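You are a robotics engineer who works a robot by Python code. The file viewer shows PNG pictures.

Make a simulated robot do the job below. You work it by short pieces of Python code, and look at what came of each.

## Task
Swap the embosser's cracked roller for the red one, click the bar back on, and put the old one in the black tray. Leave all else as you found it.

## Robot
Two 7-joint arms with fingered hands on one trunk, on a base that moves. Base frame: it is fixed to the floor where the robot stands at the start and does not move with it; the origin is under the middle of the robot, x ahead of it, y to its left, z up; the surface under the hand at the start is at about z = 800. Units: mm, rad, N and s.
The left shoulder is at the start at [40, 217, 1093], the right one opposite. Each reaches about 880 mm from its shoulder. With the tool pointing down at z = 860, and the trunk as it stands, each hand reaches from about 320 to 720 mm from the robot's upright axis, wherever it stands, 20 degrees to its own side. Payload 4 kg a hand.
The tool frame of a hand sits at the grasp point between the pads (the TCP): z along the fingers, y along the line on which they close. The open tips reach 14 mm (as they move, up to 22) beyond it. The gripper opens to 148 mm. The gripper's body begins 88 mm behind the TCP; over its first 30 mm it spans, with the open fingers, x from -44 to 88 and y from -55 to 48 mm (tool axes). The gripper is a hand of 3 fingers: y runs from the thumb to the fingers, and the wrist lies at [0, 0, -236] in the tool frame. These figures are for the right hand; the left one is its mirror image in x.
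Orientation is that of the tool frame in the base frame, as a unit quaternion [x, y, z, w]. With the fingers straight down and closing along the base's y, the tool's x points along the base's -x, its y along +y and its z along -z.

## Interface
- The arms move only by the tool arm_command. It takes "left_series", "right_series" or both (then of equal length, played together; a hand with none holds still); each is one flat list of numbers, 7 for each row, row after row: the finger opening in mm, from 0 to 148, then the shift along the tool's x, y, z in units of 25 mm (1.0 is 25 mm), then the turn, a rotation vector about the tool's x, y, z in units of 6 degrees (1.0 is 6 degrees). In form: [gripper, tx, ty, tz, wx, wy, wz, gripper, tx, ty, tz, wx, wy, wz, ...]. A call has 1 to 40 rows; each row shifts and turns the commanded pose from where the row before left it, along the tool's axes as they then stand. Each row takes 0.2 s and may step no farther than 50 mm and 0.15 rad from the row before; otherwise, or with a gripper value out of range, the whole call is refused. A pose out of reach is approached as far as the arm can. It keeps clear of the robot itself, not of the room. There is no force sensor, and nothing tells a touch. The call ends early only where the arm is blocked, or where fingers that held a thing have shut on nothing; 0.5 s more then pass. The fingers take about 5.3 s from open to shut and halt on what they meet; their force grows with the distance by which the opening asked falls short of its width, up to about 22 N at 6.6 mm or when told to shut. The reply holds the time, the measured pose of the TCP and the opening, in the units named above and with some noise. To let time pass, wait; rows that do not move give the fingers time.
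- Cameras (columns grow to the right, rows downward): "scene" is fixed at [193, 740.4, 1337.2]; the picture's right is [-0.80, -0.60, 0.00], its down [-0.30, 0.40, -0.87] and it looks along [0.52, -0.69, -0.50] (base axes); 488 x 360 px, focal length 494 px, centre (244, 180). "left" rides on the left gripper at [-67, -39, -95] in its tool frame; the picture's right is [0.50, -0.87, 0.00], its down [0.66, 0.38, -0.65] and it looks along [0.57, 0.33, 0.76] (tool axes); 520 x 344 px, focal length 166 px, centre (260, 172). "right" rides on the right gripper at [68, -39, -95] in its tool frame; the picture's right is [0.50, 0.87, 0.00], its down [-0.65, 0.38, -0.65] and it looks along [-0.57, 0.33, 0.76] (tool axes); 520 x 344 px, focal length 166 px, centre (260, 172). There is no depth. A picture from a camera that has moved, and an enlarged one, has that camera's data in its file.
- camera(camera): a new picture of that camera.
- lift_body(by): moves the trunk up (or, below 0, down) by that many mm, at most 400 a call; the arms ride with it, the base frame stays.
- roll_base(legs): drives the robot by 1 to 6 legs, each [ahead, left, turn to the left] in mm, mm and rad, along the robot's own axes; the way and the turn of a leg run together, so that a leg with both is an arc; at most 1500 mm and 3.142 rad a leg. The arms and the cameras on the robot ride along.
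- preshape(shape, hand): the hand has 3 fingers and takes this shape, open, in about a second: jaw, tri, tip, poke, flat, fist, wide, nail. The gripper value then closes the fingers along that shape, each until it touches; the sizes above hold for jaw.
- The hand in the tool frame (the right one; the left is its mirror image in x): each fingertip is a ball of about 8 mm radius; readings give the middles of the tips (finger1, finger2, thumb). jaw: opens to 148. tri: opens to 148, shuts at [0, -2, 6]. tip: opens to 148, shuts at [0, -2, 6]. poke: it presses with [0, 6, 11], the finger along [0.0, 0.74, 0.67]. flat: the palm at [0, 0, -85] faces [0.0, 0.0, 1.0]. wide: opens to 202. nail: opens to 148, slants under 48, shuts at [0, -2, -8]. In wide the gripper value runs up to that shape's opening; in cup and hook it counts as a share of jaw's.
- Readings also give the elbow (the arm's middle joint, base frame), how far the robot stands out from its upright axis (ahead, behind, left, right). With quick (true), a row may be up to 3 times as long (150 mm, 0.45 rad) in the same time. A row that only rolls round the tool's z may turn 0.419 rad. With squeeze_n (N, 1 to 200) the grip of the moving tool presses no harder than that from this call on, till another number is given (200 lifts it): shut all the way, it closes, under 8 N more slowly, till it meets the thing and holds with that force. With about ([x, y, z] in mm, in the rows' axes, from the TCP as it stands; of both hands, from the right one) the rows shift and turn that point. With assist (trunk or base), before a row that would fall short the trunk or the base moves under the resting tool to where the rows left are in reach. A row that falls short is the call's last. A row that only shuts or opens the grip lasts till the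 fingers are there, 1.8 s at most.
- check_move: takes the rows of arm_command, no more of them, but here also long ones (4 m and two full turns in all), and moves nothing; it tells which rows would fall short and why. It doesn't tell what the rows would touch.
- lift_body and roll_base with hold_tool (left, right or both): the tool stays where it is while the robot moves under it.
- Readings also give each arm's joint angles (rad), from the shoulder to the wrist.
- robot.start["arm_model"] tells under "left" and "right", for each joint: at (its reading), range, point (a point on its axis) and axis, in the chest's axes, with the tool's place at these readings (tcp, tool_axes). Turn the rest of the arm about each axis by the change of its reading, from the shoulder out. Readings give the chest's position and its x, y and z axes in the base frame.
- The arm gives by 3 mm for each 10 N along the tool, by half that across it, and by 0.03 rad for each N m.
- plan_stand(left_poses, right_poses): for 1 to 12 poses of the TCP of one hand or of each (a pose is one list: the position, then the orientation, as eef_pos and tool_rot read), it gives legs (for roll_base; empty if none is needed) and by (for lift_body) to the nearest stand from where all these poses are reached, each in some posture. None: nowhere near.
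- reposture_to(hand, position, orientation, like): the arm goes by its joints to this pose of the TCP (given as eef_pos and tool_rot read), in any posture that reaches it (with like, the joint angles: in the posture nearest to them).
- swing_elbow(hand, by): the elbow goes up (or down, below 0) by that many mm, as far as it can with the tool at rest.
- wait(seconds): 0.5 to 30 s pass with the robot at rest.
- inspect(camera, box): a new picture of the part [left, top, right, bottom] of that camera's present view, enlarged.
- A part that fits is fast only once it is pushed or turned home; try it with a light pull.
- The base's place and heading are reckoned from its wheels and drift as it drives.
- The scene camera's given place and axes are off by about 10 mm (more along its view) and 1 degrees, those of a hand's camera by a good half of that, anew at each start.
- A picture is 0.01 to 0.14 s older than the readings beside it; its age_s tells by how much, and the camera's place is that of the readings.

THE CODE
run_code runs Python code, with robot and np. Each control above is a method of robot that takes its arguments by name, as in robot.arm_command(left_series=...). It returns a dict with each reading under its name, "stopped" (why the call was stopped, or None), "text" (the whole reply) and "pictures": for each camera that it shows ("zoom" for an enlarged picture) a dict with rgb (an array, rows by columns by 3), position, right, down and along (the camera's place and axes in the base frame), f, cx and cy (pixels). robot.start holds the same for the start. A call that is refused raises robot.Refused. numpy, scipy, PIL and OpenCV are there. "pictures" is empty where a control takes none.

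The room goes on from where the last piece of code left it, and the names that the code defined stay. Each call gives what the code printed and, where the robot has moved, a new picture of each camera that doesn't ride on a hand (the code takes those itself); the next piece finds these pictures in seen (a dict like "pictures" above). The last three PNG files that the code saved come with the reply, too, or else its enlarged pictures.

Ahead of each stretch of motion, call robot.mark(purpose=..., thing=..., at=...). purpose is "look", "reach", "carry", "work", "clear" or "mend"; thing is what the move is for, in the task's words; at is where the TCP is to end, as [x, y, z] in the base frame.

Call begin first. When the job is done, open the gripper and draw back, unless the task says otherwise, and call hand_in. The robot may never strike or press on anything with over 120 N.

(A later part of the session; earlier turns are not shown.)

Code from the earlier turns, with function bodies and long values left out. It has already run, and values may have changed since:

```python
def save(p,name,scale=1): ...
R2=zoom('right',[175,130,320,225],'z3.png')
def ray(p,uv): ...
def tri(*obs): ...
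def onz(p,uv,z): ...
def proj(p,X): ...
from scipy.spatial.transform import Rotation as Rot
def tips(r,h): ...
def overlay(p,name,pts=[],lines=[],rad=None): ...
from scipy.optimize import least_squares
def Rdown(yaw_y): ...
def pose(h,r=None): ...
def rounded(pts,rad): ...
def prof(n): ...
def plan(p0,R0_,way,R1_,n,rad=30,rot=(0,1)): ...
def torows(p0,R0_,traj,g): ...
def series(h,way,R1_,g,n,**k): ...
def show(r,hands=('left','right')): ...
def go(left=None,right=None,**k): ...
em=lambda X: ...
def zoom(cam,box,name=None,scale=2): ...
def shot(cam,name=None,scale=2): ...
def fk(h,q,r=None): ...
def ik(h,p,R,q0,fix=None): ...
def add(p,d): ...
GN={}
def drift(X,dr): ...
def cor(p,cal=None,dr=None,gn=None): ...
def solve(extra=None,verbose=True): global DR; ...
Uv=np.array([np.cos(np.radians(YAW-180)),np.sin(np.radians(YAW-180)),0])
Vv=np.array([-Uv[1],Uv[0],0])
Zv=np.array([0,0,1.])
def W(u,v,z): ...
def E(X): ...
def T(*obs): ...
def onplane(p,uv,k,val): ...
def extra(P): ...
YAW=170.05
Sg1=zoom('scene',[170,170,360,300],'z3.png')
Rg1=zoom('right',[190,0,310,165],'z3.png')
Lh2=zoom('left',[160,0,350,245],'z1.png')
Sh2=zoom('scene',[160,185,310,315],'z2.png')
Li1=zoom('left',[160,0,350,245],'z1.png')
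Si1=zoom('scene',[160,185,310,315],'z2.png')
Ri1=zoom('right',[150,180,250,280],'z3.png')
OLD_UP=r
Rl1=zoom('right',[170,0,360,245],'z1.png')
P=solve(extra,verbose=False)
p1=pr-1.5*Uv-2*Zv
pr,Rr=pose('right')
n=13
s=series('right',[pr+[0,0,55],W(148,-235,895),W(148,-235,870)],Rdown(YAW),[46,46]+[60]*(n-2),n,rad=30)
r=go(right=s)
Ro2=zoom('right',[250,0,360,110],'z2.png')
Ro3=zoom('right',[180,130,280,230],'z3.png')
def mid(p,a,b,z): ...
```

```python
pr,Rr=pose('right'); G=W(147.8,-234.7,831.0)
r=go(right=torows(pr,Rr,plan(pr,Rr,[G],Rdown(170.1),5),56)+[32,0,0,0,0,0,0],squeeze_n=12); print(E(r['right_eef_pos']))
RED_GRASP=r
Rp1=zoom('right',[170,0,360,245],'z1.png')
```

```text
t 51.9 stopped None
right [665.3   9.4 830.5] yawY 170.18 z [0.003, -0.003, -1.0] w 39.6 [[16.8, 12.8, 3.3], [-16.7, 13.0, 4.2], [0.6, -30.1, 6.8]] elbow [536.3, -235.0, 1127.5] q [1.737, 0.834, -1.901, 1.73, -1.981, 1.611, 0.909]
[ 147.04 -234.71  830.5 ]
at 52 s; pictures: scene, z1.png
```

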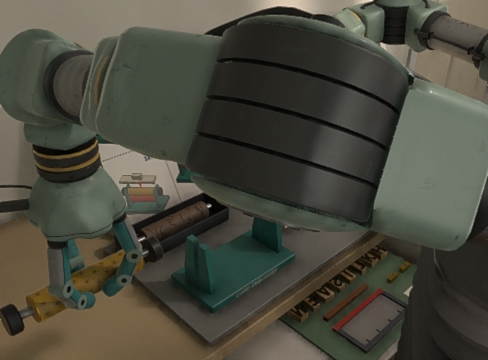

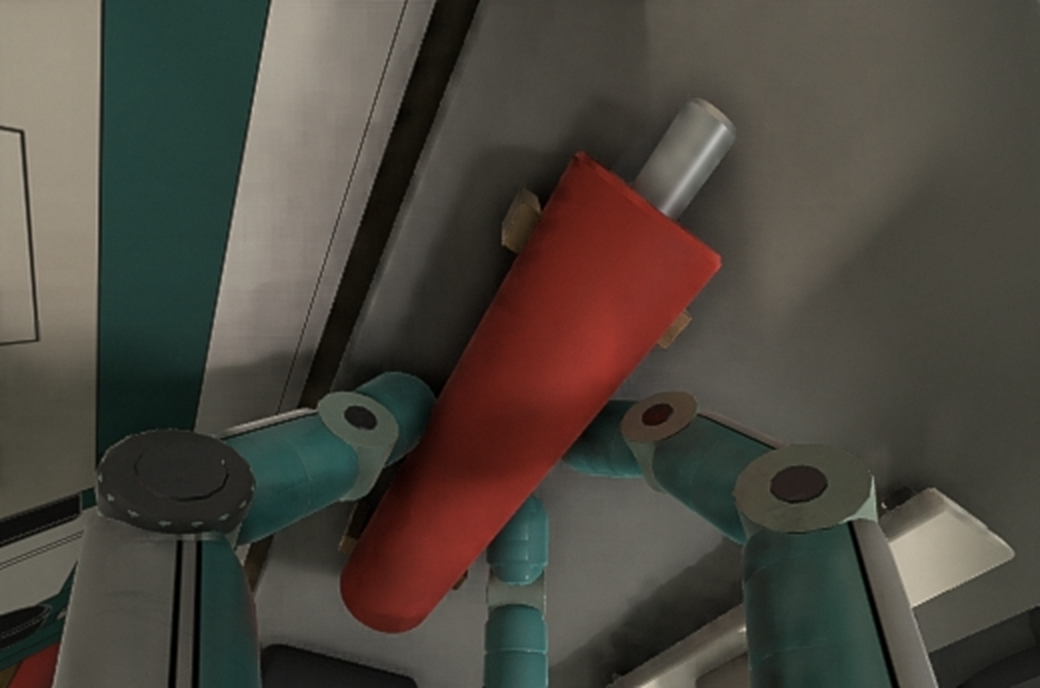

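```python
pr,Rr=pose('right')
robot.mark(purpose='carry',thing='the red roller',at=W(-7.8,0,856).tolist())
r=go(right=series('right',[pr+[0,0,75],W(55,-95,950),W(-7.8,0,950),W(-7.8,0,926)],Rdown(170.5),32,15,rad=40)); print(E(r['right_eef_pos']))
Rq1=zoom('right',[170,0,360,245],'z1.png'); Sq1=zoom('scene',[160,185,310,315],'z2.png'); Lq1=zoom('left',[290,170,400,290],'z3.png')
```

```text
t 55.5 stopped None
right [551.2 268.5 924.7] yawY 170.67 z [-0.006, 0.0, -1.0] w 38.5 [[16.2, 11.6, 3.8], [-15.1, 12.6, 3.8], [0.6, -30.1, 6.8]] elbow [550.2, -15.0, 1186.0] q [1.838, 0.211, -1.728, 1.581, -1.861, 1.77, 1.299]
[ -9.9    0.91 924.7 ]
at 55 s; pictures: scene, z1.png, z2.png, z3.png
```

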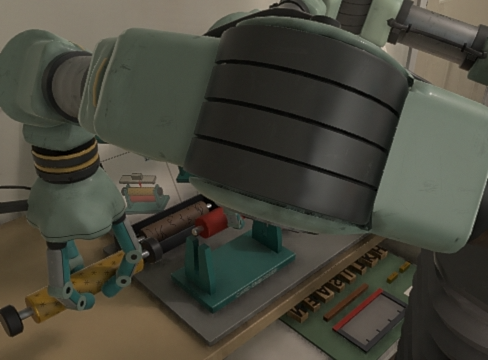

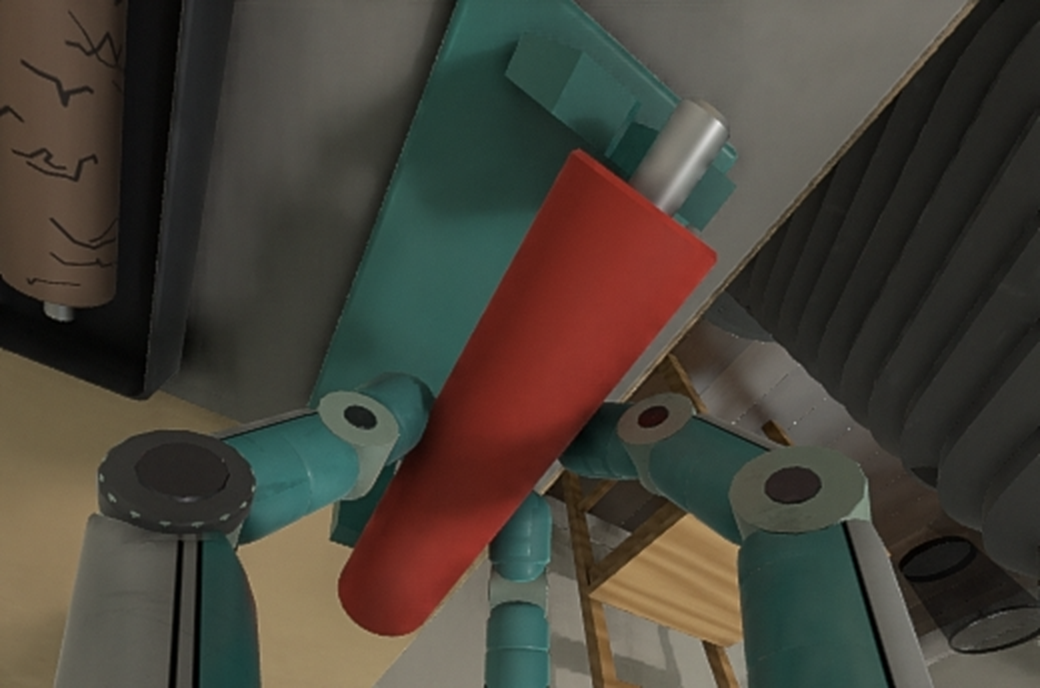

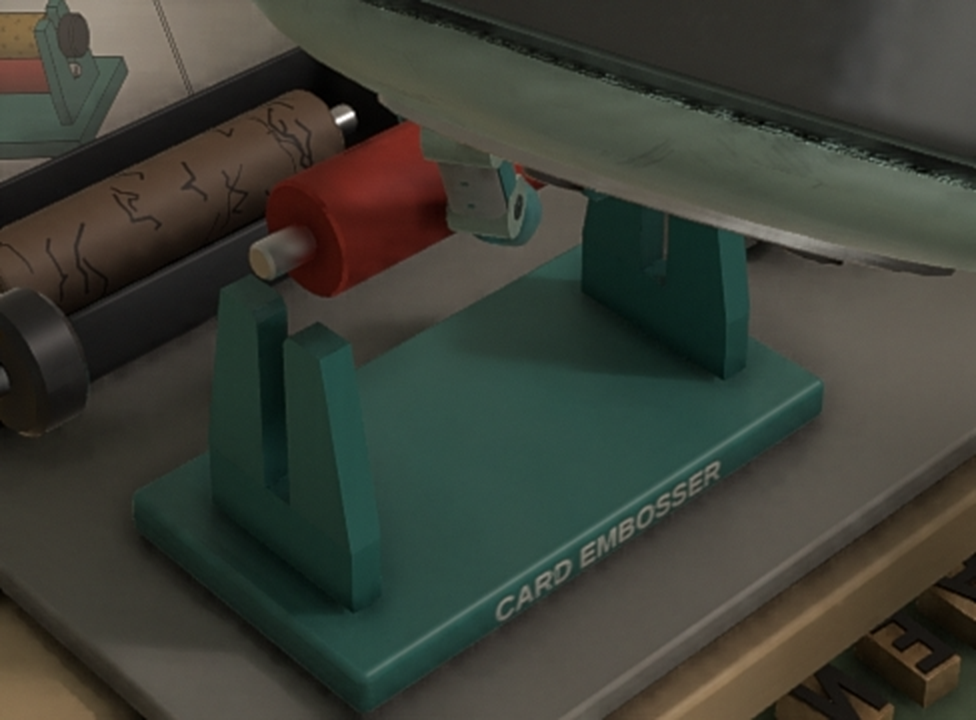

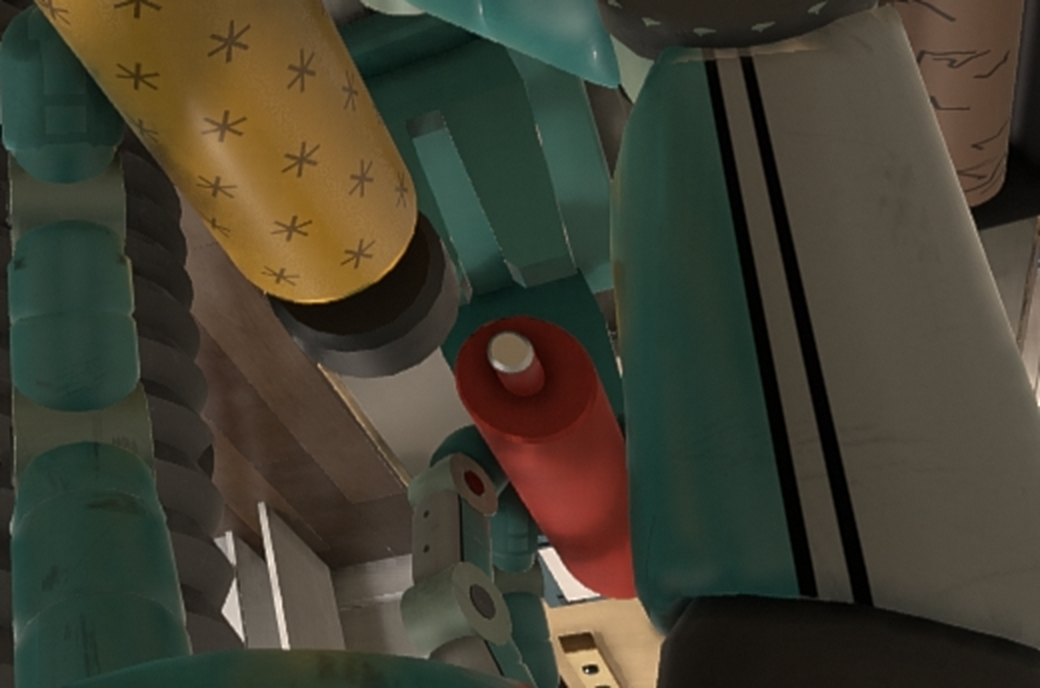

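```python
print('+v axle',T((Sq1,(261,263)),(Lq1,(510,351))),'ref cheek',T((Sq1,(221,289)),(Lq1,(570,257))))
print('-v end',mid(Rq1,(570,154),(716,264),921),onplane(Rq1,(711,113),2,921),'far',mid(Rq1,(341,578),(425,622),922.5))
print('cheek',onplane(Rq1,(583,50),2,904.1),onplane(Rq1,(551,111),2,904.1),onplane(Rq1,(737,186),2,904.1),onplane(Rq1,(330,540),2,904.1))
print('old: cheek',onplane(Rl1,(597,58),2,904.1),onplane(Rl1,(561,123),2,904.1),onplane(Rl1,(757,199),2,904.1),onplane(Rl1,(333,562),2,904.1))
Rq2=zoom('right',[260,10,370,120],'z1.png')
```

```text
+v axle (array([ -0.01,  78.12, 925.39]), [0.7, 0.7]) ref cheek (array([ 21.51,  75.18, 904.23]), [0.7, 0.7])
-v end (array([ -1.2 , -62.26, 921.  ]), np.float64(33.478621690453885)) [ -1.13 -78.71 921.  ] far (array([ -4.03,  77.67, 922.5 ]), np.float64(33.352910094965736))
cheek [ 20.25 -75.45 904.1 ] [ 20.32 -65.29 904.1 ] [-20.67 -75.25 904.1 ] [ 20.05  78.73 904.1 ]
old: cheek [ 19.69 -76.12 904.1 ] [ 19.94 -65.91 904.1 ] [-20.4  -75.79 904.1 ] [ 18.77  76.42 904.1 ]
at 55 s; pictures: z1.png
```

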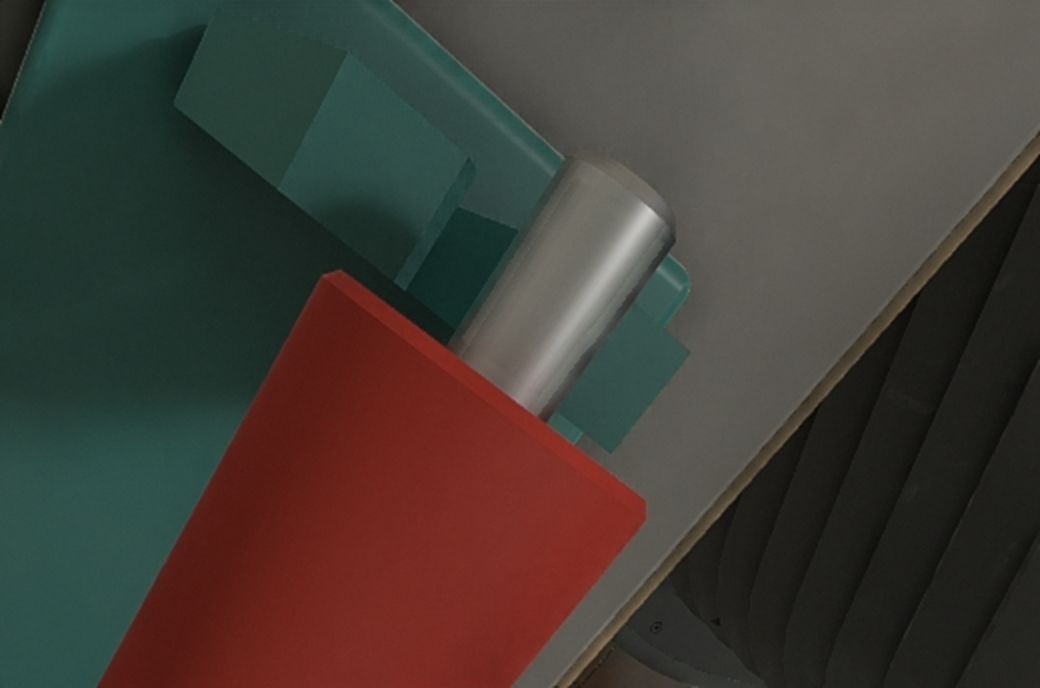

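```python
pr,Rr=pose('right'); R2_=Rot.from_euler('z',-0.6,degrees=True)*Rr; p1=pr+0.6*Uv
tr_r=[(p1-Zv*d,R2_) for d in (3,9,17,25,31)]
r=go(right=torows(pr,Rr,tr_r,32)); print(E(r['right_eef_pos']))
Rr1=zoom('right',[170,0,360,245],'z1.png'); Sr1=zoom('scene',[160,185,310,315],'z2.png'); Lr1=zoom('left',[290,170,400,290],'z3.png')
```

```text
t 57.7 stopped None
right [551.9 266.3 894.5] yawY 170.18 z [-0.007, 0.002, -1.0] w 37.5 [[15.1, 11.8, 4.0], [-13.8, 12.8, 3.5], [0.6, -30.1, 6.8]] elbow [554.0, -16.7, 1164.2] q [1.784, 0.216, -1.745, 1.6, -1.895, 1.726, 1.342]
[ -8.84  -1.14 894.5 ]
at 58 s; pictures: scene, z1.png, z2.png, z3.png
```

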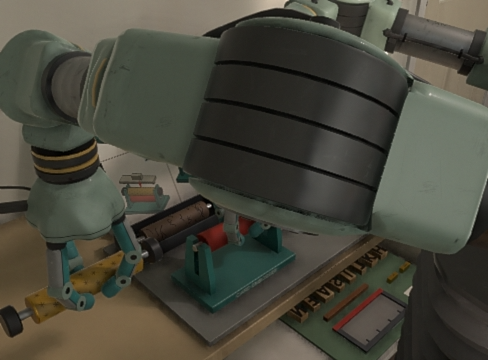

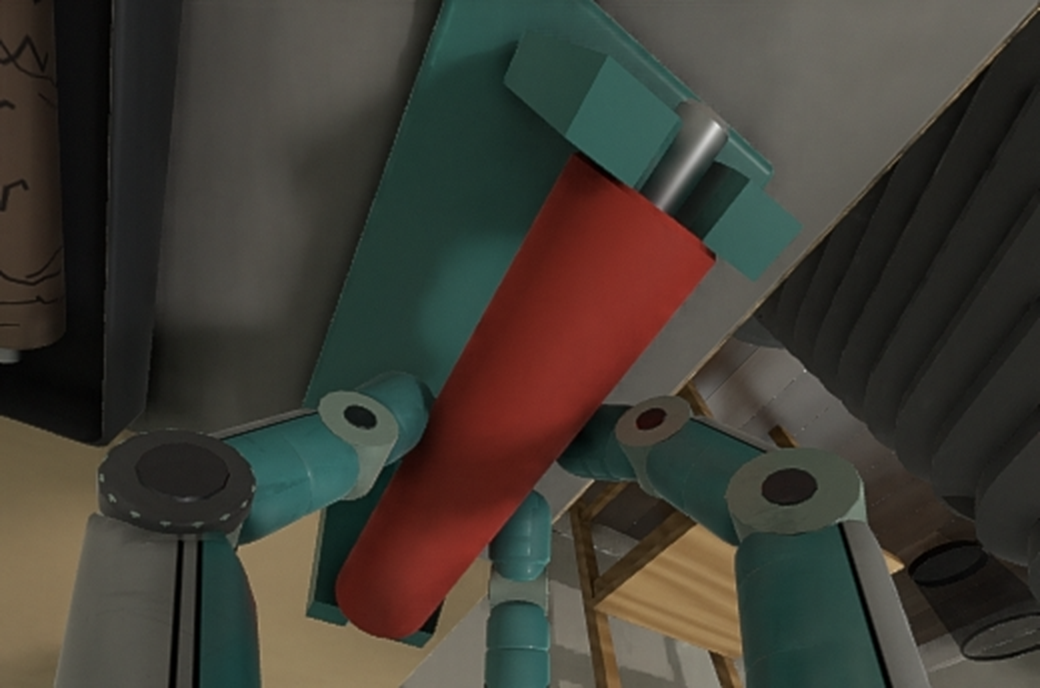

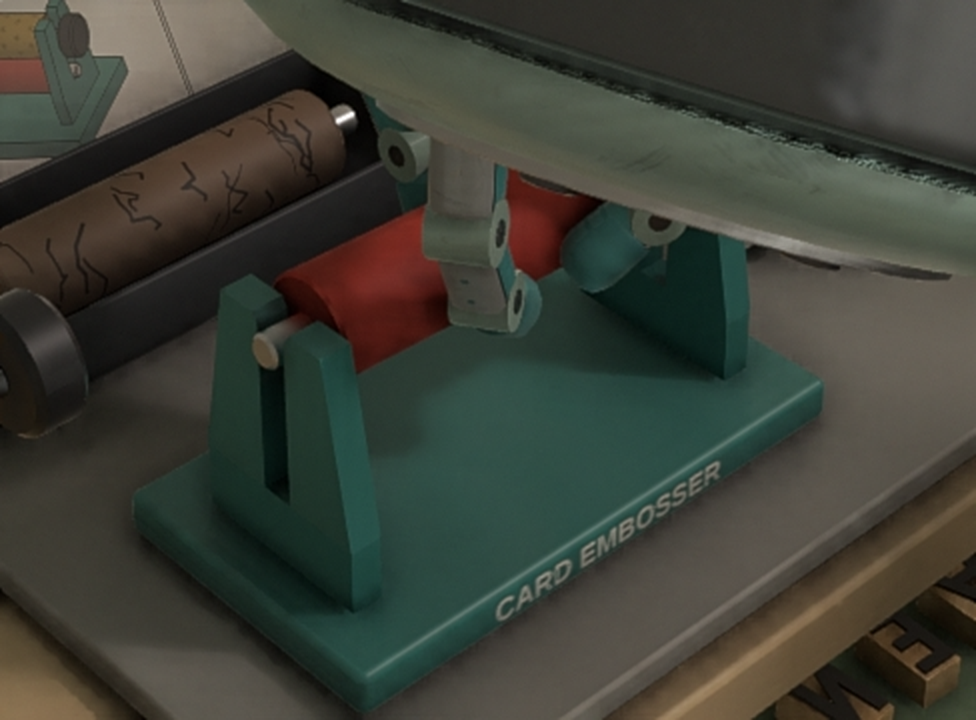

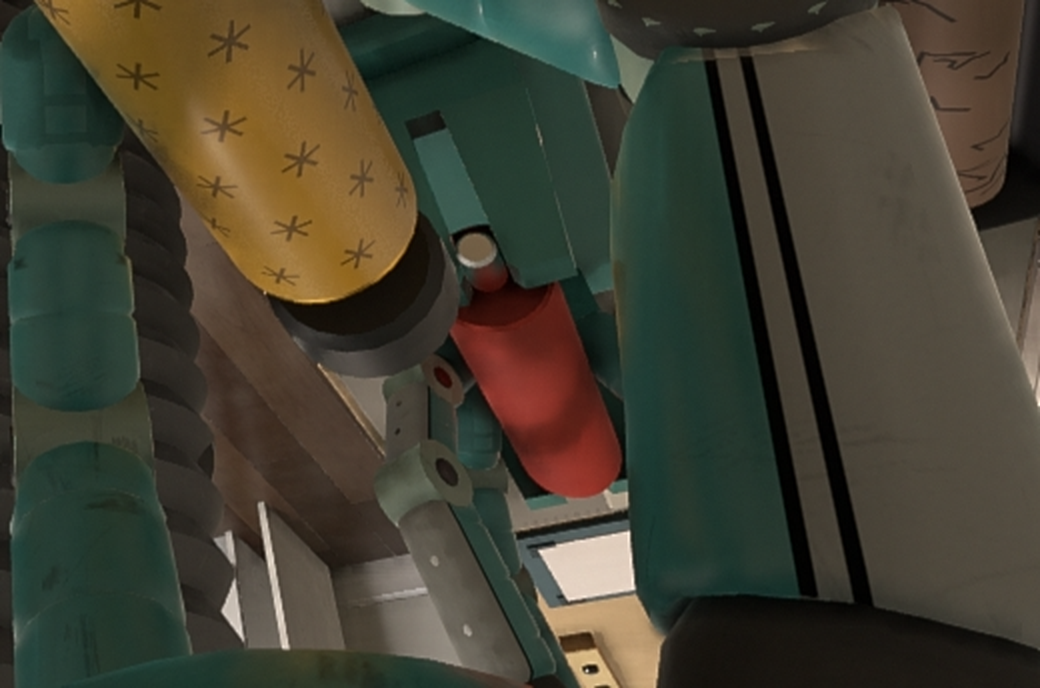

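```python
a=T((Sr1,(265,351)),(Lr1,(475,249)));print(a)
pr,Rr=pose('right'); dz=a[0][2]-852.0+0.3
r=go(right=series('right',[pr+0.6*Vv-dz*Zv],None,32,7)); print(E(r['right_eef_pos']))
Rs1=zoom('right',[170,0,360,245],'z1.png'); Ss1=zoom('scene',[160,185,310,315],'z2.png'); Ls1=zoom('left',[290,170,400,290],'z3.png')
```

```text
(array([  1.49,  77.15, 896.01]), [0.4, 0.4])
t 59.4 stopped None
right [553.4 265.1 853.9] yawY 170.18 z [-0.006, 0.0, -1.0] w 37.4 [[13.8, 12.5, 3.3], [-13.8, 12.8, 3.5], [0.6, -30.1, 6.8]] elbow [559.8, -14.3, 1136.9] q [1.707, 0.213, -1.775, 1.604, -1.946, 1.665, 1.382]
[ -7.15  -2.06 853.9 ]
at 59 s; pictures: scene, z1.png, z2.png, z3.png
```

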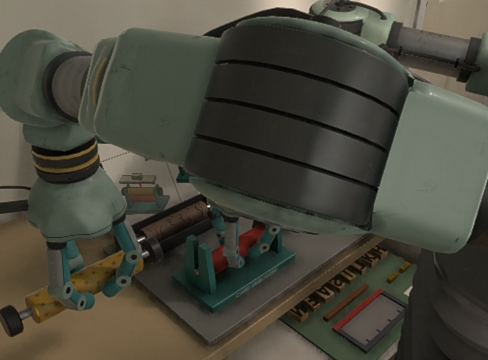

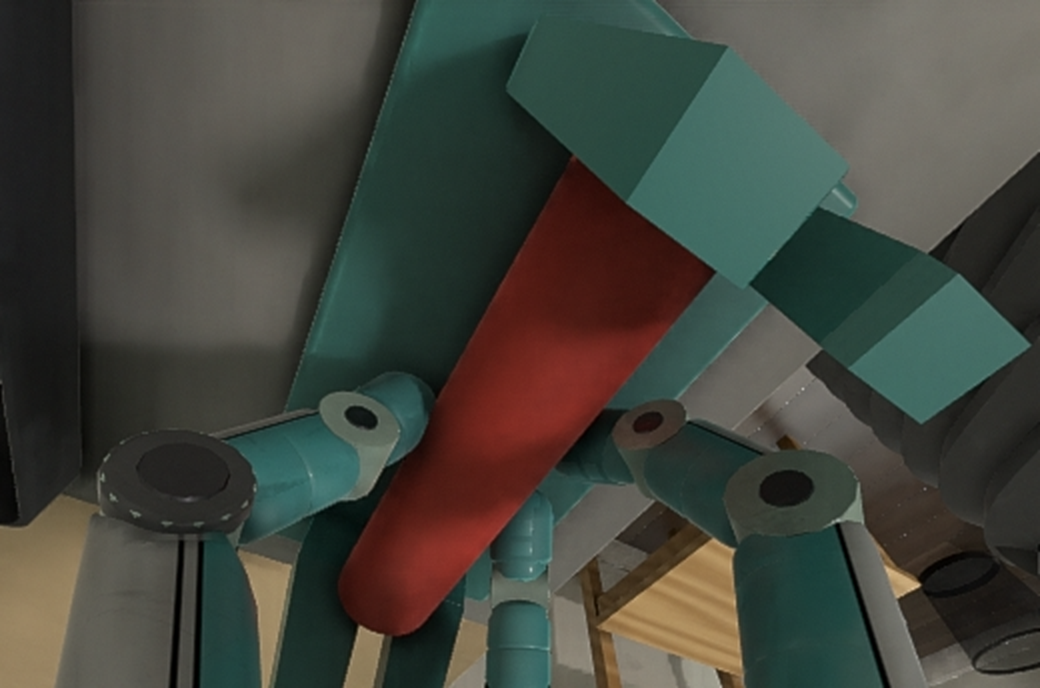

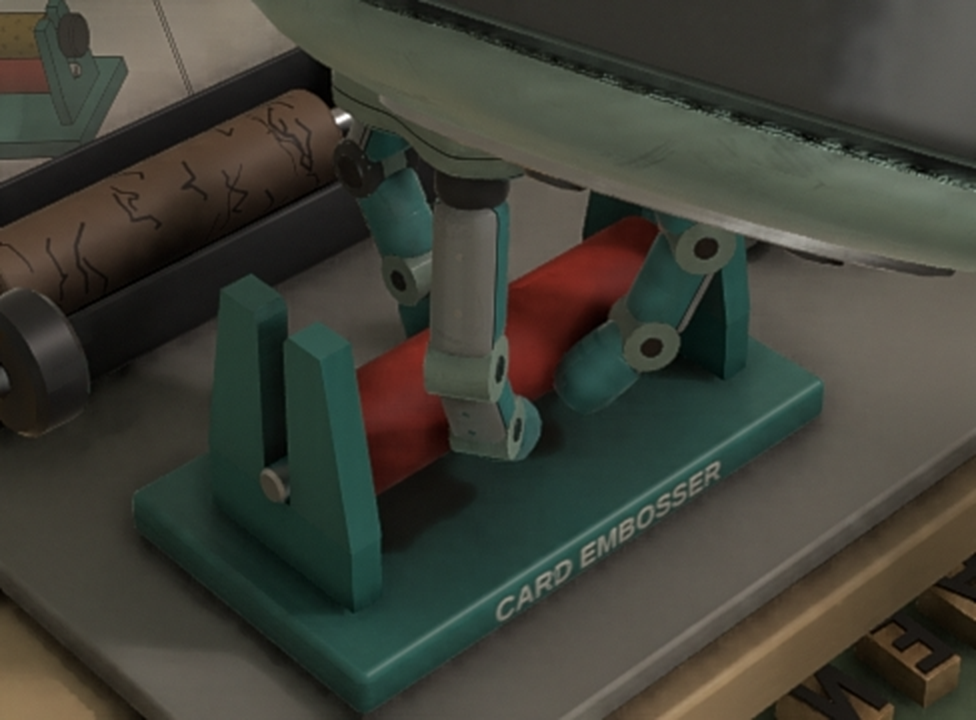

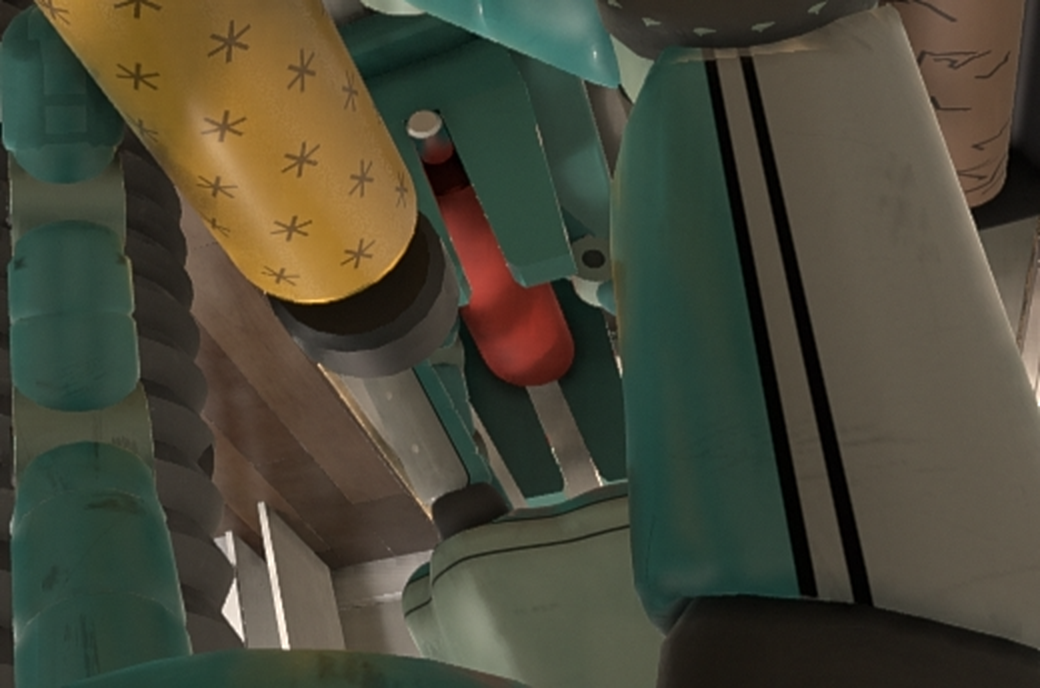

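```python
c1=T((Sg1,(884,146)),(Rg1,(707,117)));c2=T((Sg1,(588,309)),(Rg1,(410,647)));print(c1,c2)
hs=[T((Sg1,a),(Rg1,b)) for a,b in [((655,167),(392,494)),((681,184),(443,517)),((761,140),(519,372)),((734,127),(466,345))]]; print(hs)
hc=np.mean([h[0] for h in hs],0); d=c2[0]-c1[0]; byaw=170.1-np.degrees(np.arctan2(d[0],d[1])); print(hc,byaw)
assert abs(hc[0]-20)<12 and abs(hc[1]+205)<8 and abs(byaw-168)<6
pr,Rr=pose('right'); pl,Rl=pose('left')
PRE=W(hc[0]-5,hc[1],895)
robot.mark(purpose='clear',thing='the red roller',at=PRE.tolist())
tr_r=[(pr+Zv*1,Rr),(pr+Zv*2,Rr),(pr+Zv*3,Rr),(pr+Zv*4,Rr)]+plan(pr+Zv*4,Rr,[W(-7,-1,960),W(hc[0]-5,hc[1],955),PRE],Rdown(byaw),14,rad=32)
tr_r+=[tr_r[-1]]*2
tr_l=[(pl,Rl)]*9+plan(pl,Rl,[W(-6.6,0,950),W(-6.6,0,929)],Rdown(170.05),11,rad=20)
r=go(left=torows(pl,Rl,tr_l,28.5),right=torows(pr,Rr,tr_r,[58]*12+[48]*8)); print(E(r['right_eef_pos']),E(r['left_eef_pos']))
Lt1=zoom('left',[160,0,350,245],'z1.png'); St1=zoom('scene',[160,185,310,315],'z2.png'); Rt0=shot('right','z3.png')
```

```text
(array([   4.99, -285.52,  833.67]), [0.5, 0.5]) (array([   8.9 , -125.47,  833.88]), [0.9, 0.9])
[(array([  32.99, -184.64,  854.48]), [0.1, 0.1]), (array([  19.58, -184.33,  853.45]), [0.9, 0.9]), (array([  18.4 , -226.67,  854.62]), [0.7, 0.7]), (array([  31.02, -226.07,  854.83]), [0.2, 0.2])]
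[  25.5  -205.43  854.35] 168.7030487013415
t 64.7 stopped None
left [552.7 267.6 931.3] yawY 170.02 z [0.001, -0.002, -1.0] w 32.4 [[-13.0, 13.9, 2.7], [12.3, 12.8, 3.2], [0.6, -27.6, 7.5]] elbow [354.0, 454.8, 1245.6] q [2.042, 0.15, -2.021, 1.573, -1.501, 1.461, 0.288]
right [545.1  61.2 892.5] yawY 168.72 z [0.003, -0.0, -1.0] w 47.1 [[28.4, 16.5, 6.2], [-27.9, 15.7, 5.4], [0.7, -30.8, 6.0]] elbow [535.5, -216.5, 1160.7] q [1.843, 0.773, -1.792, 2.138, -1.963, 1.735, 1.344]
[  19.73 -204.35  892.5 ] [ -8.27   0.28 931.3 ]
at 65 s; pictures: scene, z1.png, z2.png, z3.png
```

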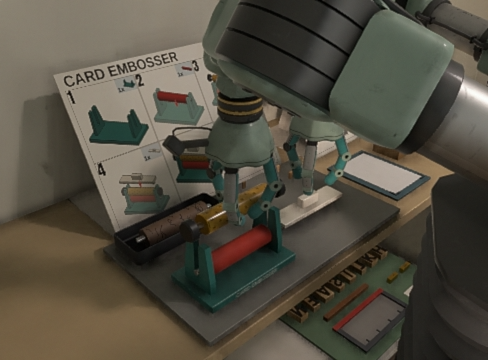

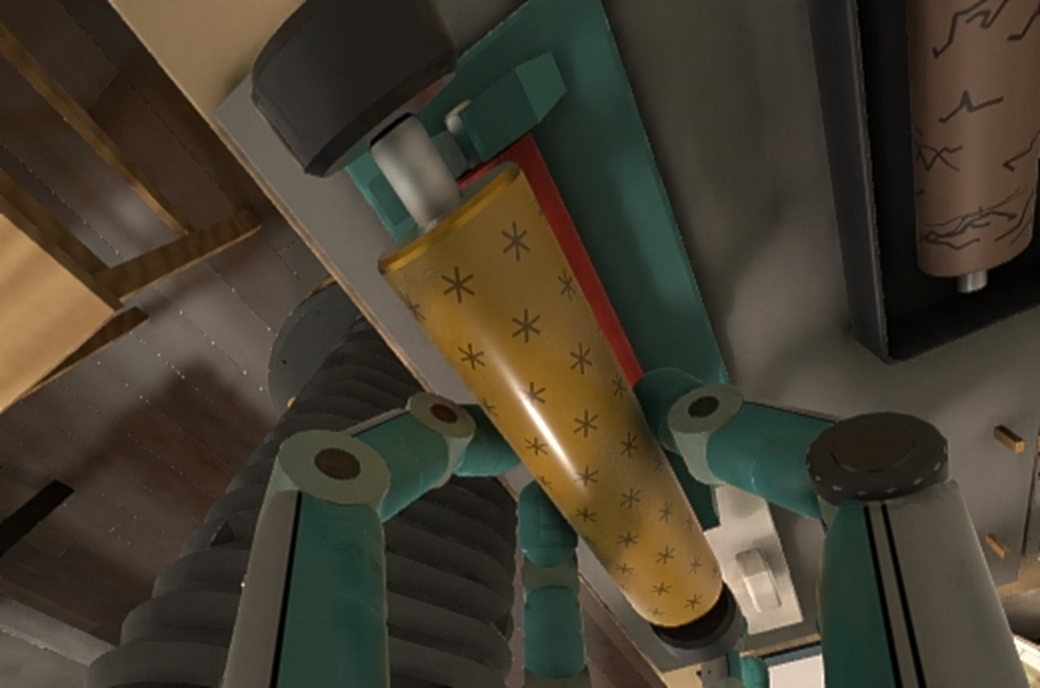

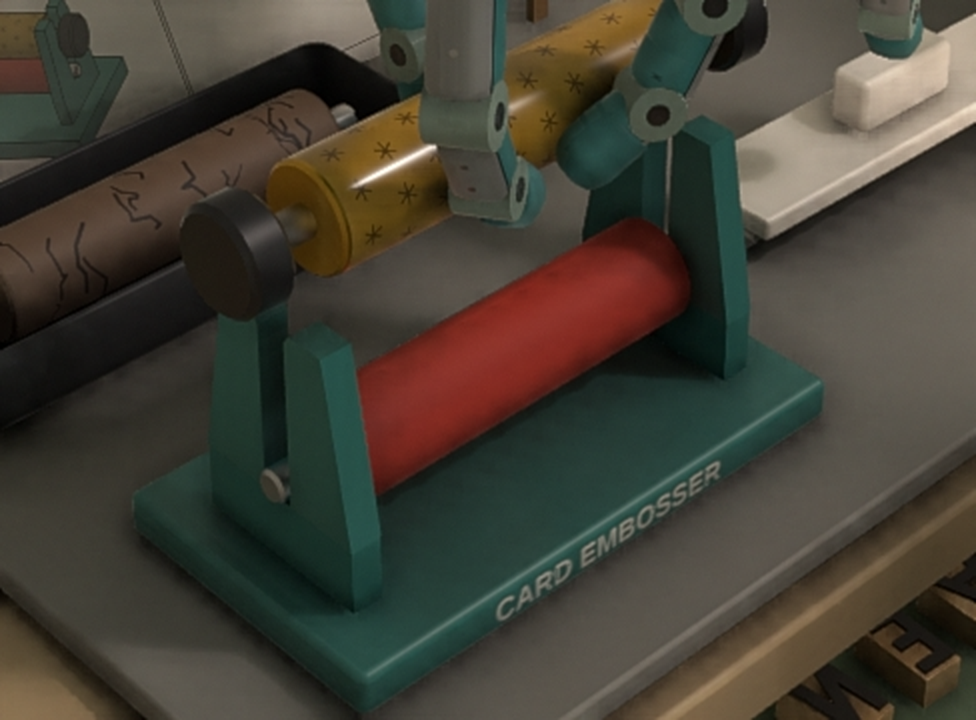

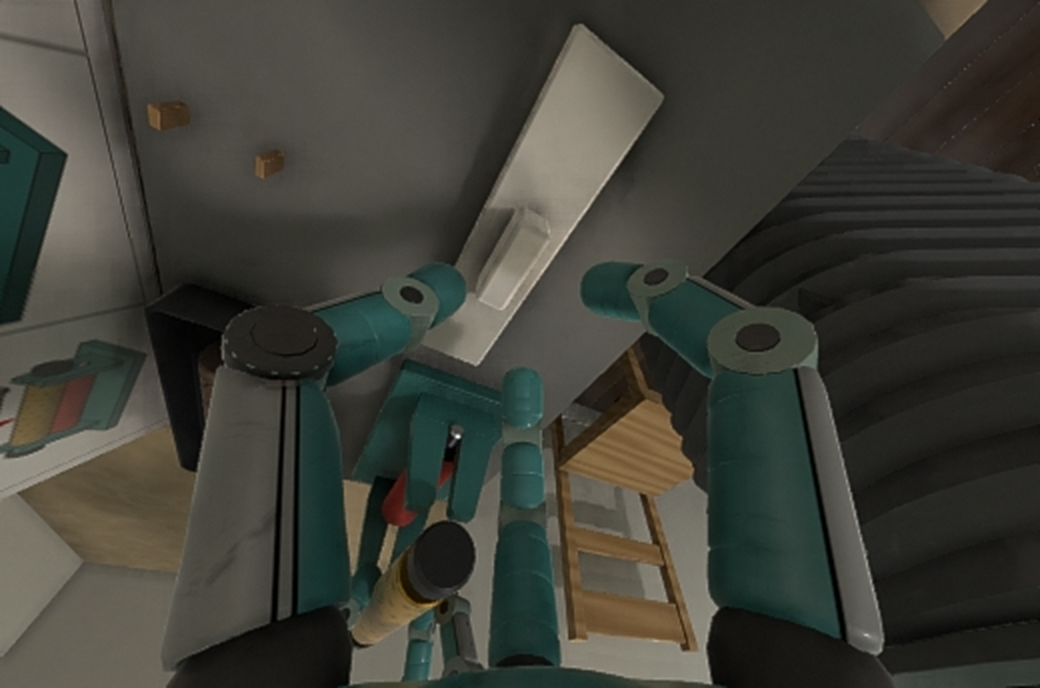

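```python
for nm,S_,suv,L_,luv,k1,k2 in [('seated',Sh2,(335,309),Lh2,(450,282),(510,64),(542,149)),('mouth',Si1,(331,244),Li1,(457,283),(507,65),(536,135)),('now',St1,(335,153),Lt1,(457,284),(515,70),(537,122))]:
    print(nm,T((S_,suv),(L_,luv)),onplane(L_,k1,2,904.1),onplane(L_,k2,2,904.1))
Rt1=zoom('right',[170,200,270,330],'z1.png'); Lt2=zoom('left',[170,0,290,100],'z2.png'); St2=zoom('scene',[235,165,305,225],'z3.png')
```

```text
seated (array([ -1.43,  55.8 , 899.68]), [0.3, 0.3]) [ 23.11  74.5  904.1 ] [ 22.29  64.5  904.1 ]
mouth (array([ -1.49,  56.39, 920.63]), [0.3, 0.3]) [ 20.12  76.22 904.1 ] [ 19.65  66.14 904.1 ]
now (array([ -0.85,  53.49, 946.89]), [0.4, 0.4]) [ 21.22  73.21 904.1 ] [ 20.93  63.72 904.1 ]
at 65 s; pictures: z1.png, z2.png, z3.png
```

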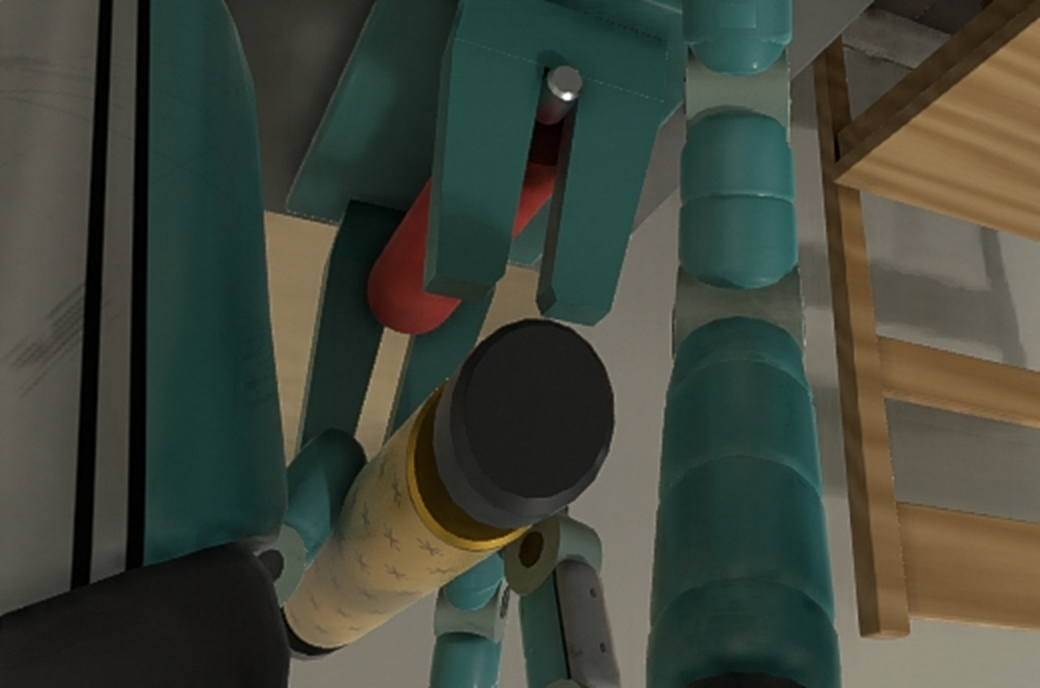

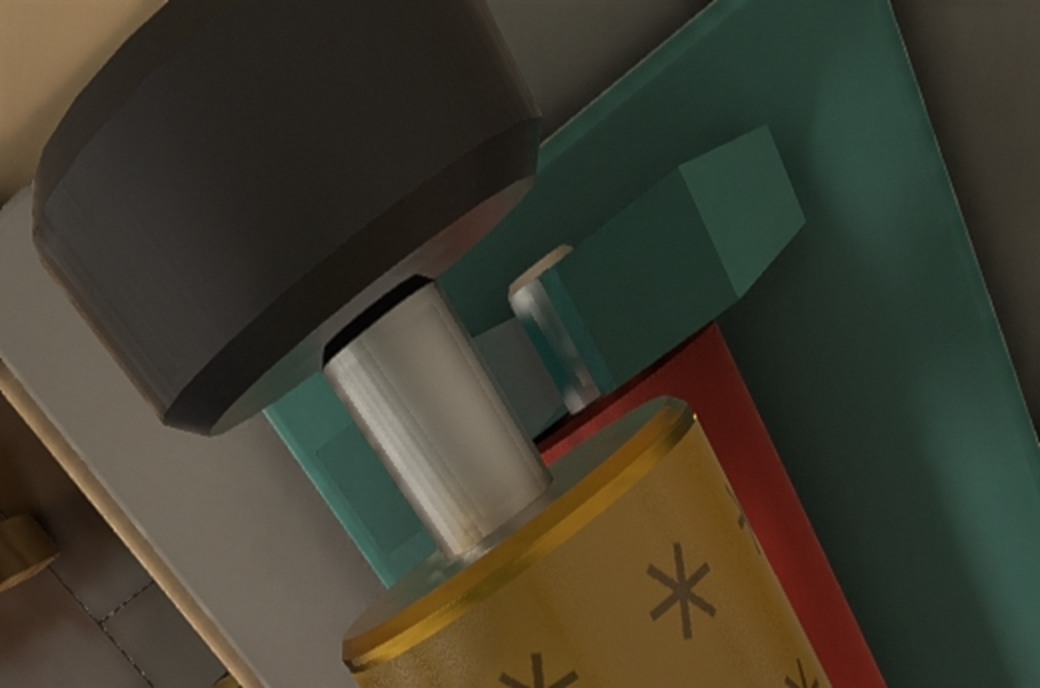

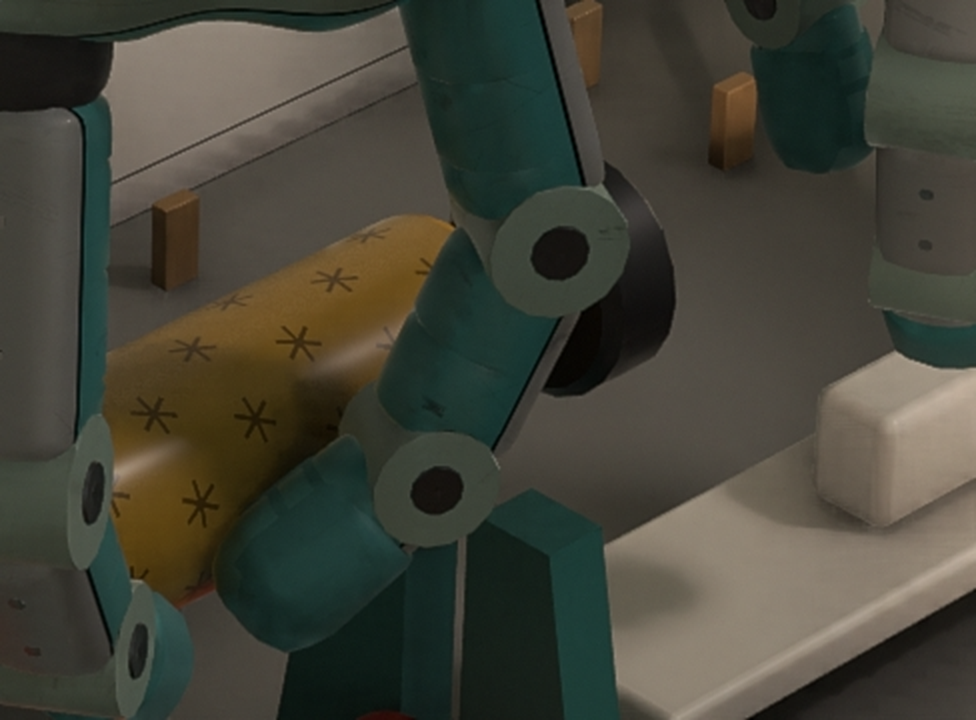

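```python
def reg(p,obs,name):
    p['grp']=name; GN[name]=np.zeros(6)
    def res(x):
        q=cor(p,gn={name:x}); o=[]
        for X,uv in obs:
            X=P[X] if isinstance(X,str) else X
            o+=list((proj(q,X)-uv)/(p['f']*p['scale'])*((X-q['position'])@q['along'])/(0.15+0.001*np.linalg.norm(X-q['position'])))
        return o+list(x[:3]/1.5)+list(x[3:]/0.004)
    s=least_squares(res,np.zeros(6),x_scale=[1,1,1,.003,.003,.003]); GN[name]=s.x
    print(name,s.x[:3],np.degrees(s.x[3:]),'rms %.2f'%np.sqrt(np.mean(s.fun**2)))
reg(Lh2,[('k++o',(510,64)),('k++i',(542,149)),('k-+o',(282,238)),('k-+i',(329,292)),('mat-+',(137,127)),('k--o',(636,665)),('k+-o',(757,634))],'Lh2')
reg(Li1,[('k++o',(507,65)),('k++i',(536,135)),('k-+o',(323,211)),('k-+i',(362,259)),('mat-+',(175,123))],'Li1')
reg(Lt2,[('k++o',(679,168)),('k++i',(738,298)),('k-+o',(315,453)),('k-+i',(384,556)),('mat-+',(-2,210))],'Lt'); Lt1['grp']='Lt'
for nm,S_,suv,L_,luv in [('seated',Sh2,(335,309),Lh2,(450,282)),('mouth',Si1,(331,244),Li1,(457,283)),('now',St1,(335,153),Lt1,(457,284))]: print(nm,T((S_,suv),(L_,luv)))
reg(Rt1,[('k+-o',(436,277)),('k+-i',(424,291)),('k--o',(609,310)),('k--i',(592,325)),('foot--',(668,42)),('base++',(288,210))],'Rt'); Rt0['grp']='Rt'
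print('knob -v now',onplane(Rt1,(538,409),1,-93),'red axle',onplane(Rt1,(566,81),1,-80))
reg(Ri1,[('k+-o',(452,232)),('k+-i',(442,260)),('k--i',(643,312)),('foot--',(752,22)),('base++',(303,257))],'Ri')
print('knob -v mouth',onplane(Ri1,(589,209),1,-91.5),'old axle',onplane(Ri1,(622,49),1,-79))
```

```text
Lh2 [-2.67 -0.34  0.51] [ 0.4   0.73 -0.04] rms 2.35
Li1 [ 0.28 -0.34  1.16] [0.35 0.04 0.2 ] rms 0.96
Lt [ 2.46 -3.9  -3.37] [-1.38 -0.8  -2.44] rms 4.75
seated (array([ -2.3 ,  56.95, 900.57]), [0.0, 0.0])
mouth (array([ -0.93,  56.17, 920.14]), [0.2, 0.2])
now (array([ -0.59,  54.65, 946.74]), [0.7, 0.7])
Rt [ 0.91 -1.    0.33] [-0.11 -0.01  0.03] rms 0.70
knob -v now [ -0.51 -93.   931.  ] red axle [  0.51 -80.   852.46]
Ri [ 0.59 -1.54 -0.05] [-0.11 -0.01  0.1 ] rms 0.67
knob -v mouth [  0.57 -91.5  902.44] old axle [  0.24 -79.   852.22]
at 65 s; pictures: none, as the robot has not moved
```

```python
def conv(a,uv,b):
    return ((np.array(uv)/a['scale']-[a['cx'],a['cy']])/a['f']*b['f']+[b['cx'],b['cy']])*b['scale']
reg(Lt2,[('k++o',(679,168)),('k++i',(738,298)),('mat-+',conv(Lt1,(216,115),Lt2)),('tr--',conv(Lt1,(890,359),Lt2))],'Lt')
print(proj(cor(Lt2),[P['k-+o'],P['k-+i'],P['foot-+']]))
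print('now',T((St1,(335,153)),(Lt1,(457,284))))
print('axle',mid(Lt2,(323,365),(437,283),930.5),mid(Lt2,(447,560),(553,482),930.5),'body',mid(Lt2,(343,660),(694,415),930.5),'knob',mid(Lt2,(163,423),(541,118),930.5))
print('mouth axle',mid(Li1,(371,147),(417,114),904),mid(Li1,(419,228),(463,196),904),'body',mid(Li1,(380,268),(523,169),904))
```

```text
Lt [-2.72 -1.73 -2.3 ] [-0.58 -0.43  1.  ] rms 1.88
[[324.09 456.01]
 [394.76 556.93]
 [409.19 403.81]]
now (array([ -2.43,  55.99, 948.33]), [0.6, 0.6])
axle (array([ -1.64,  79.16, 930.5 ]), np.float64(9.796680314657202)) (array([ -2.08,  65.11, 930.5 ]), np.float64(10.086203105237779)) body (array([ -1.92,  63.47, 930.5 ]), np.float64(32.787757924466476)) knob (array([ -1.72,  82.4 , 930.5 ]), np.float64(32.552908508043906))
mouth axle (array([ -0.33,  78.67, 904.  ]), np.float64(9.479638339654562)) (array([ -0.89,  64.97, 904.  ]), np.float64(9.9992025556767)) body (array([ -0.2 ,  63.12, 904.  ]), np.float64(31.9027729264583))
at 65 s; pictures: none, as the robot has not moved
```

```python
pl,Rl=pose('left'); p1=pl+1.5*Uv+0.3*Vv
robot.mark(purpose='carry',thing='the yellow roller',at=(p1-47*Zv).tolist())
r=go(left=torows(pl,Rl,[(p1-Zv*d,Rl) for d in (3,9,17,25,31)],28.5)); print(E(r['left_eef_pos']))
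Lu1=zoom('left',[160,0,350,245],'z1.png'); Su1=zoom('scene',[160,185,310,315],'z2.png'); Ru1=zoom('right',[170,200,270,330],'z3.png')
```

```text
t 66.3 stopped None
left [554.3 265.5 899.1] yawY 170.02 z [0.001, -0.002, -1.0] w 32.4 [[-13.0, 13.9, 2.7], [12.8, 14.1, 3.2], [0.6, -27.6, 7.5]] elbow [364.0, 455.1, 1229.4] q [1.986, 0.141, -2.04, 1.581, -1.536, 1.408, 0.332]
[ -6.33  -1.51 899.1 ]
at 66 s; pictures: scene, z1.png, z2.png, z3.png
```

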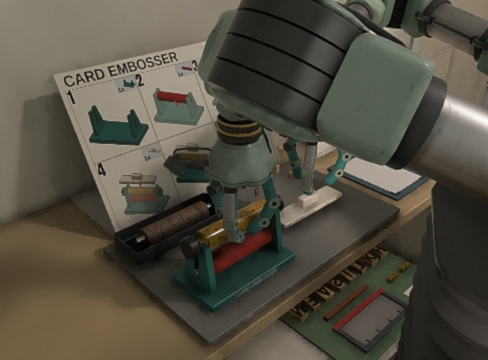

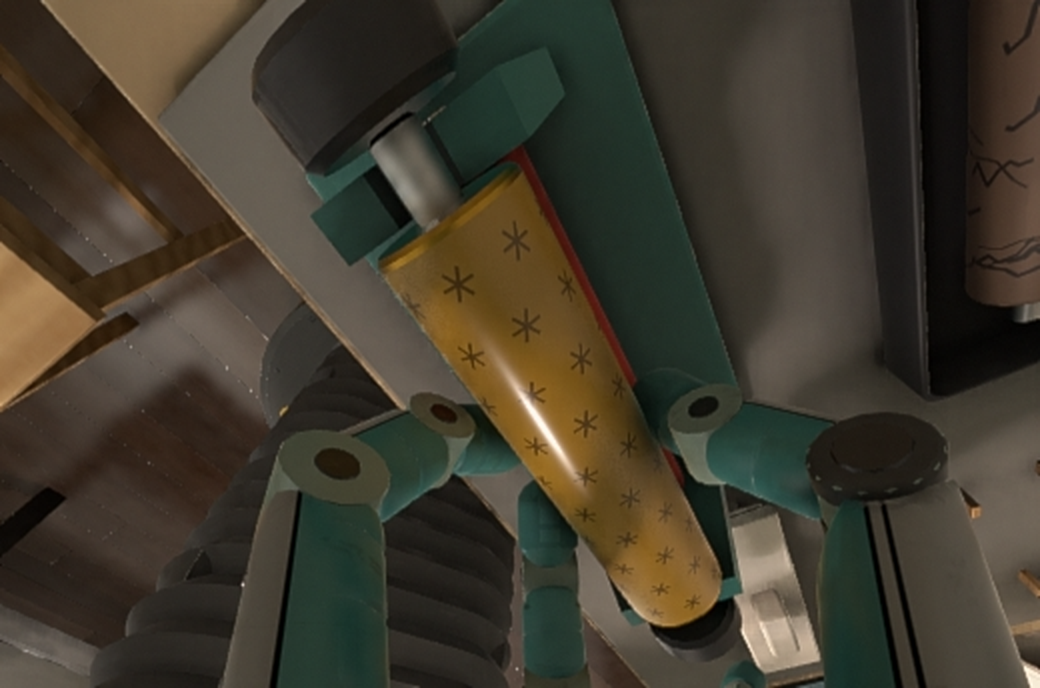

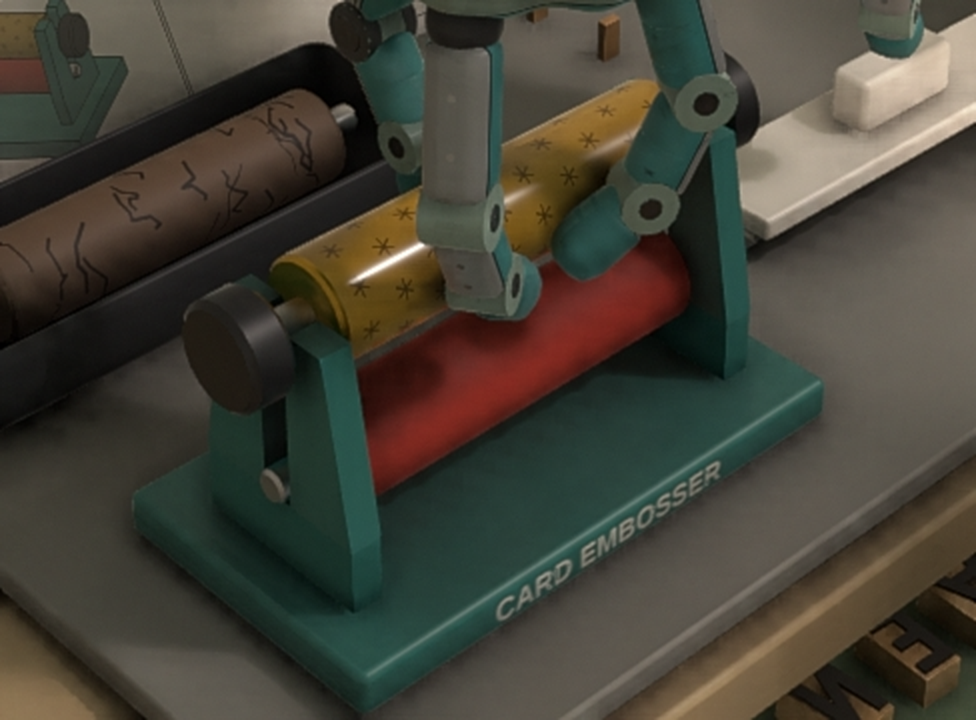

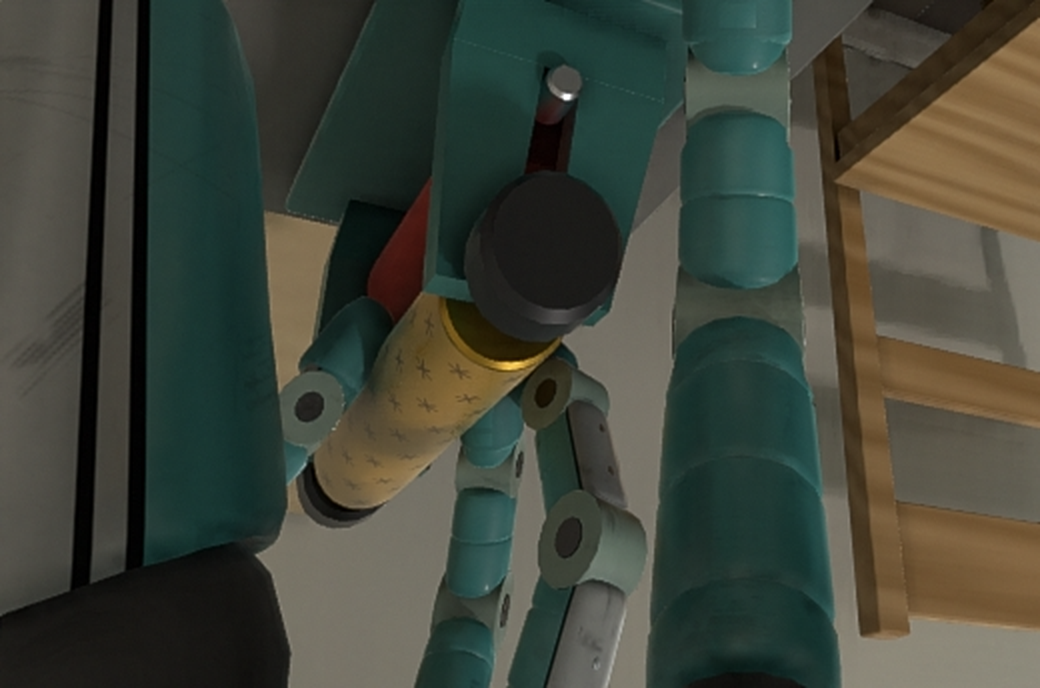

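```python
Ru2=zoom('right',[190,0,340,195],'z1.png')
Su2=zoom('scene',[270,175,350,235],'z2.png')
```

```text
at 66 s; pictures: z1.png, z2.png
```

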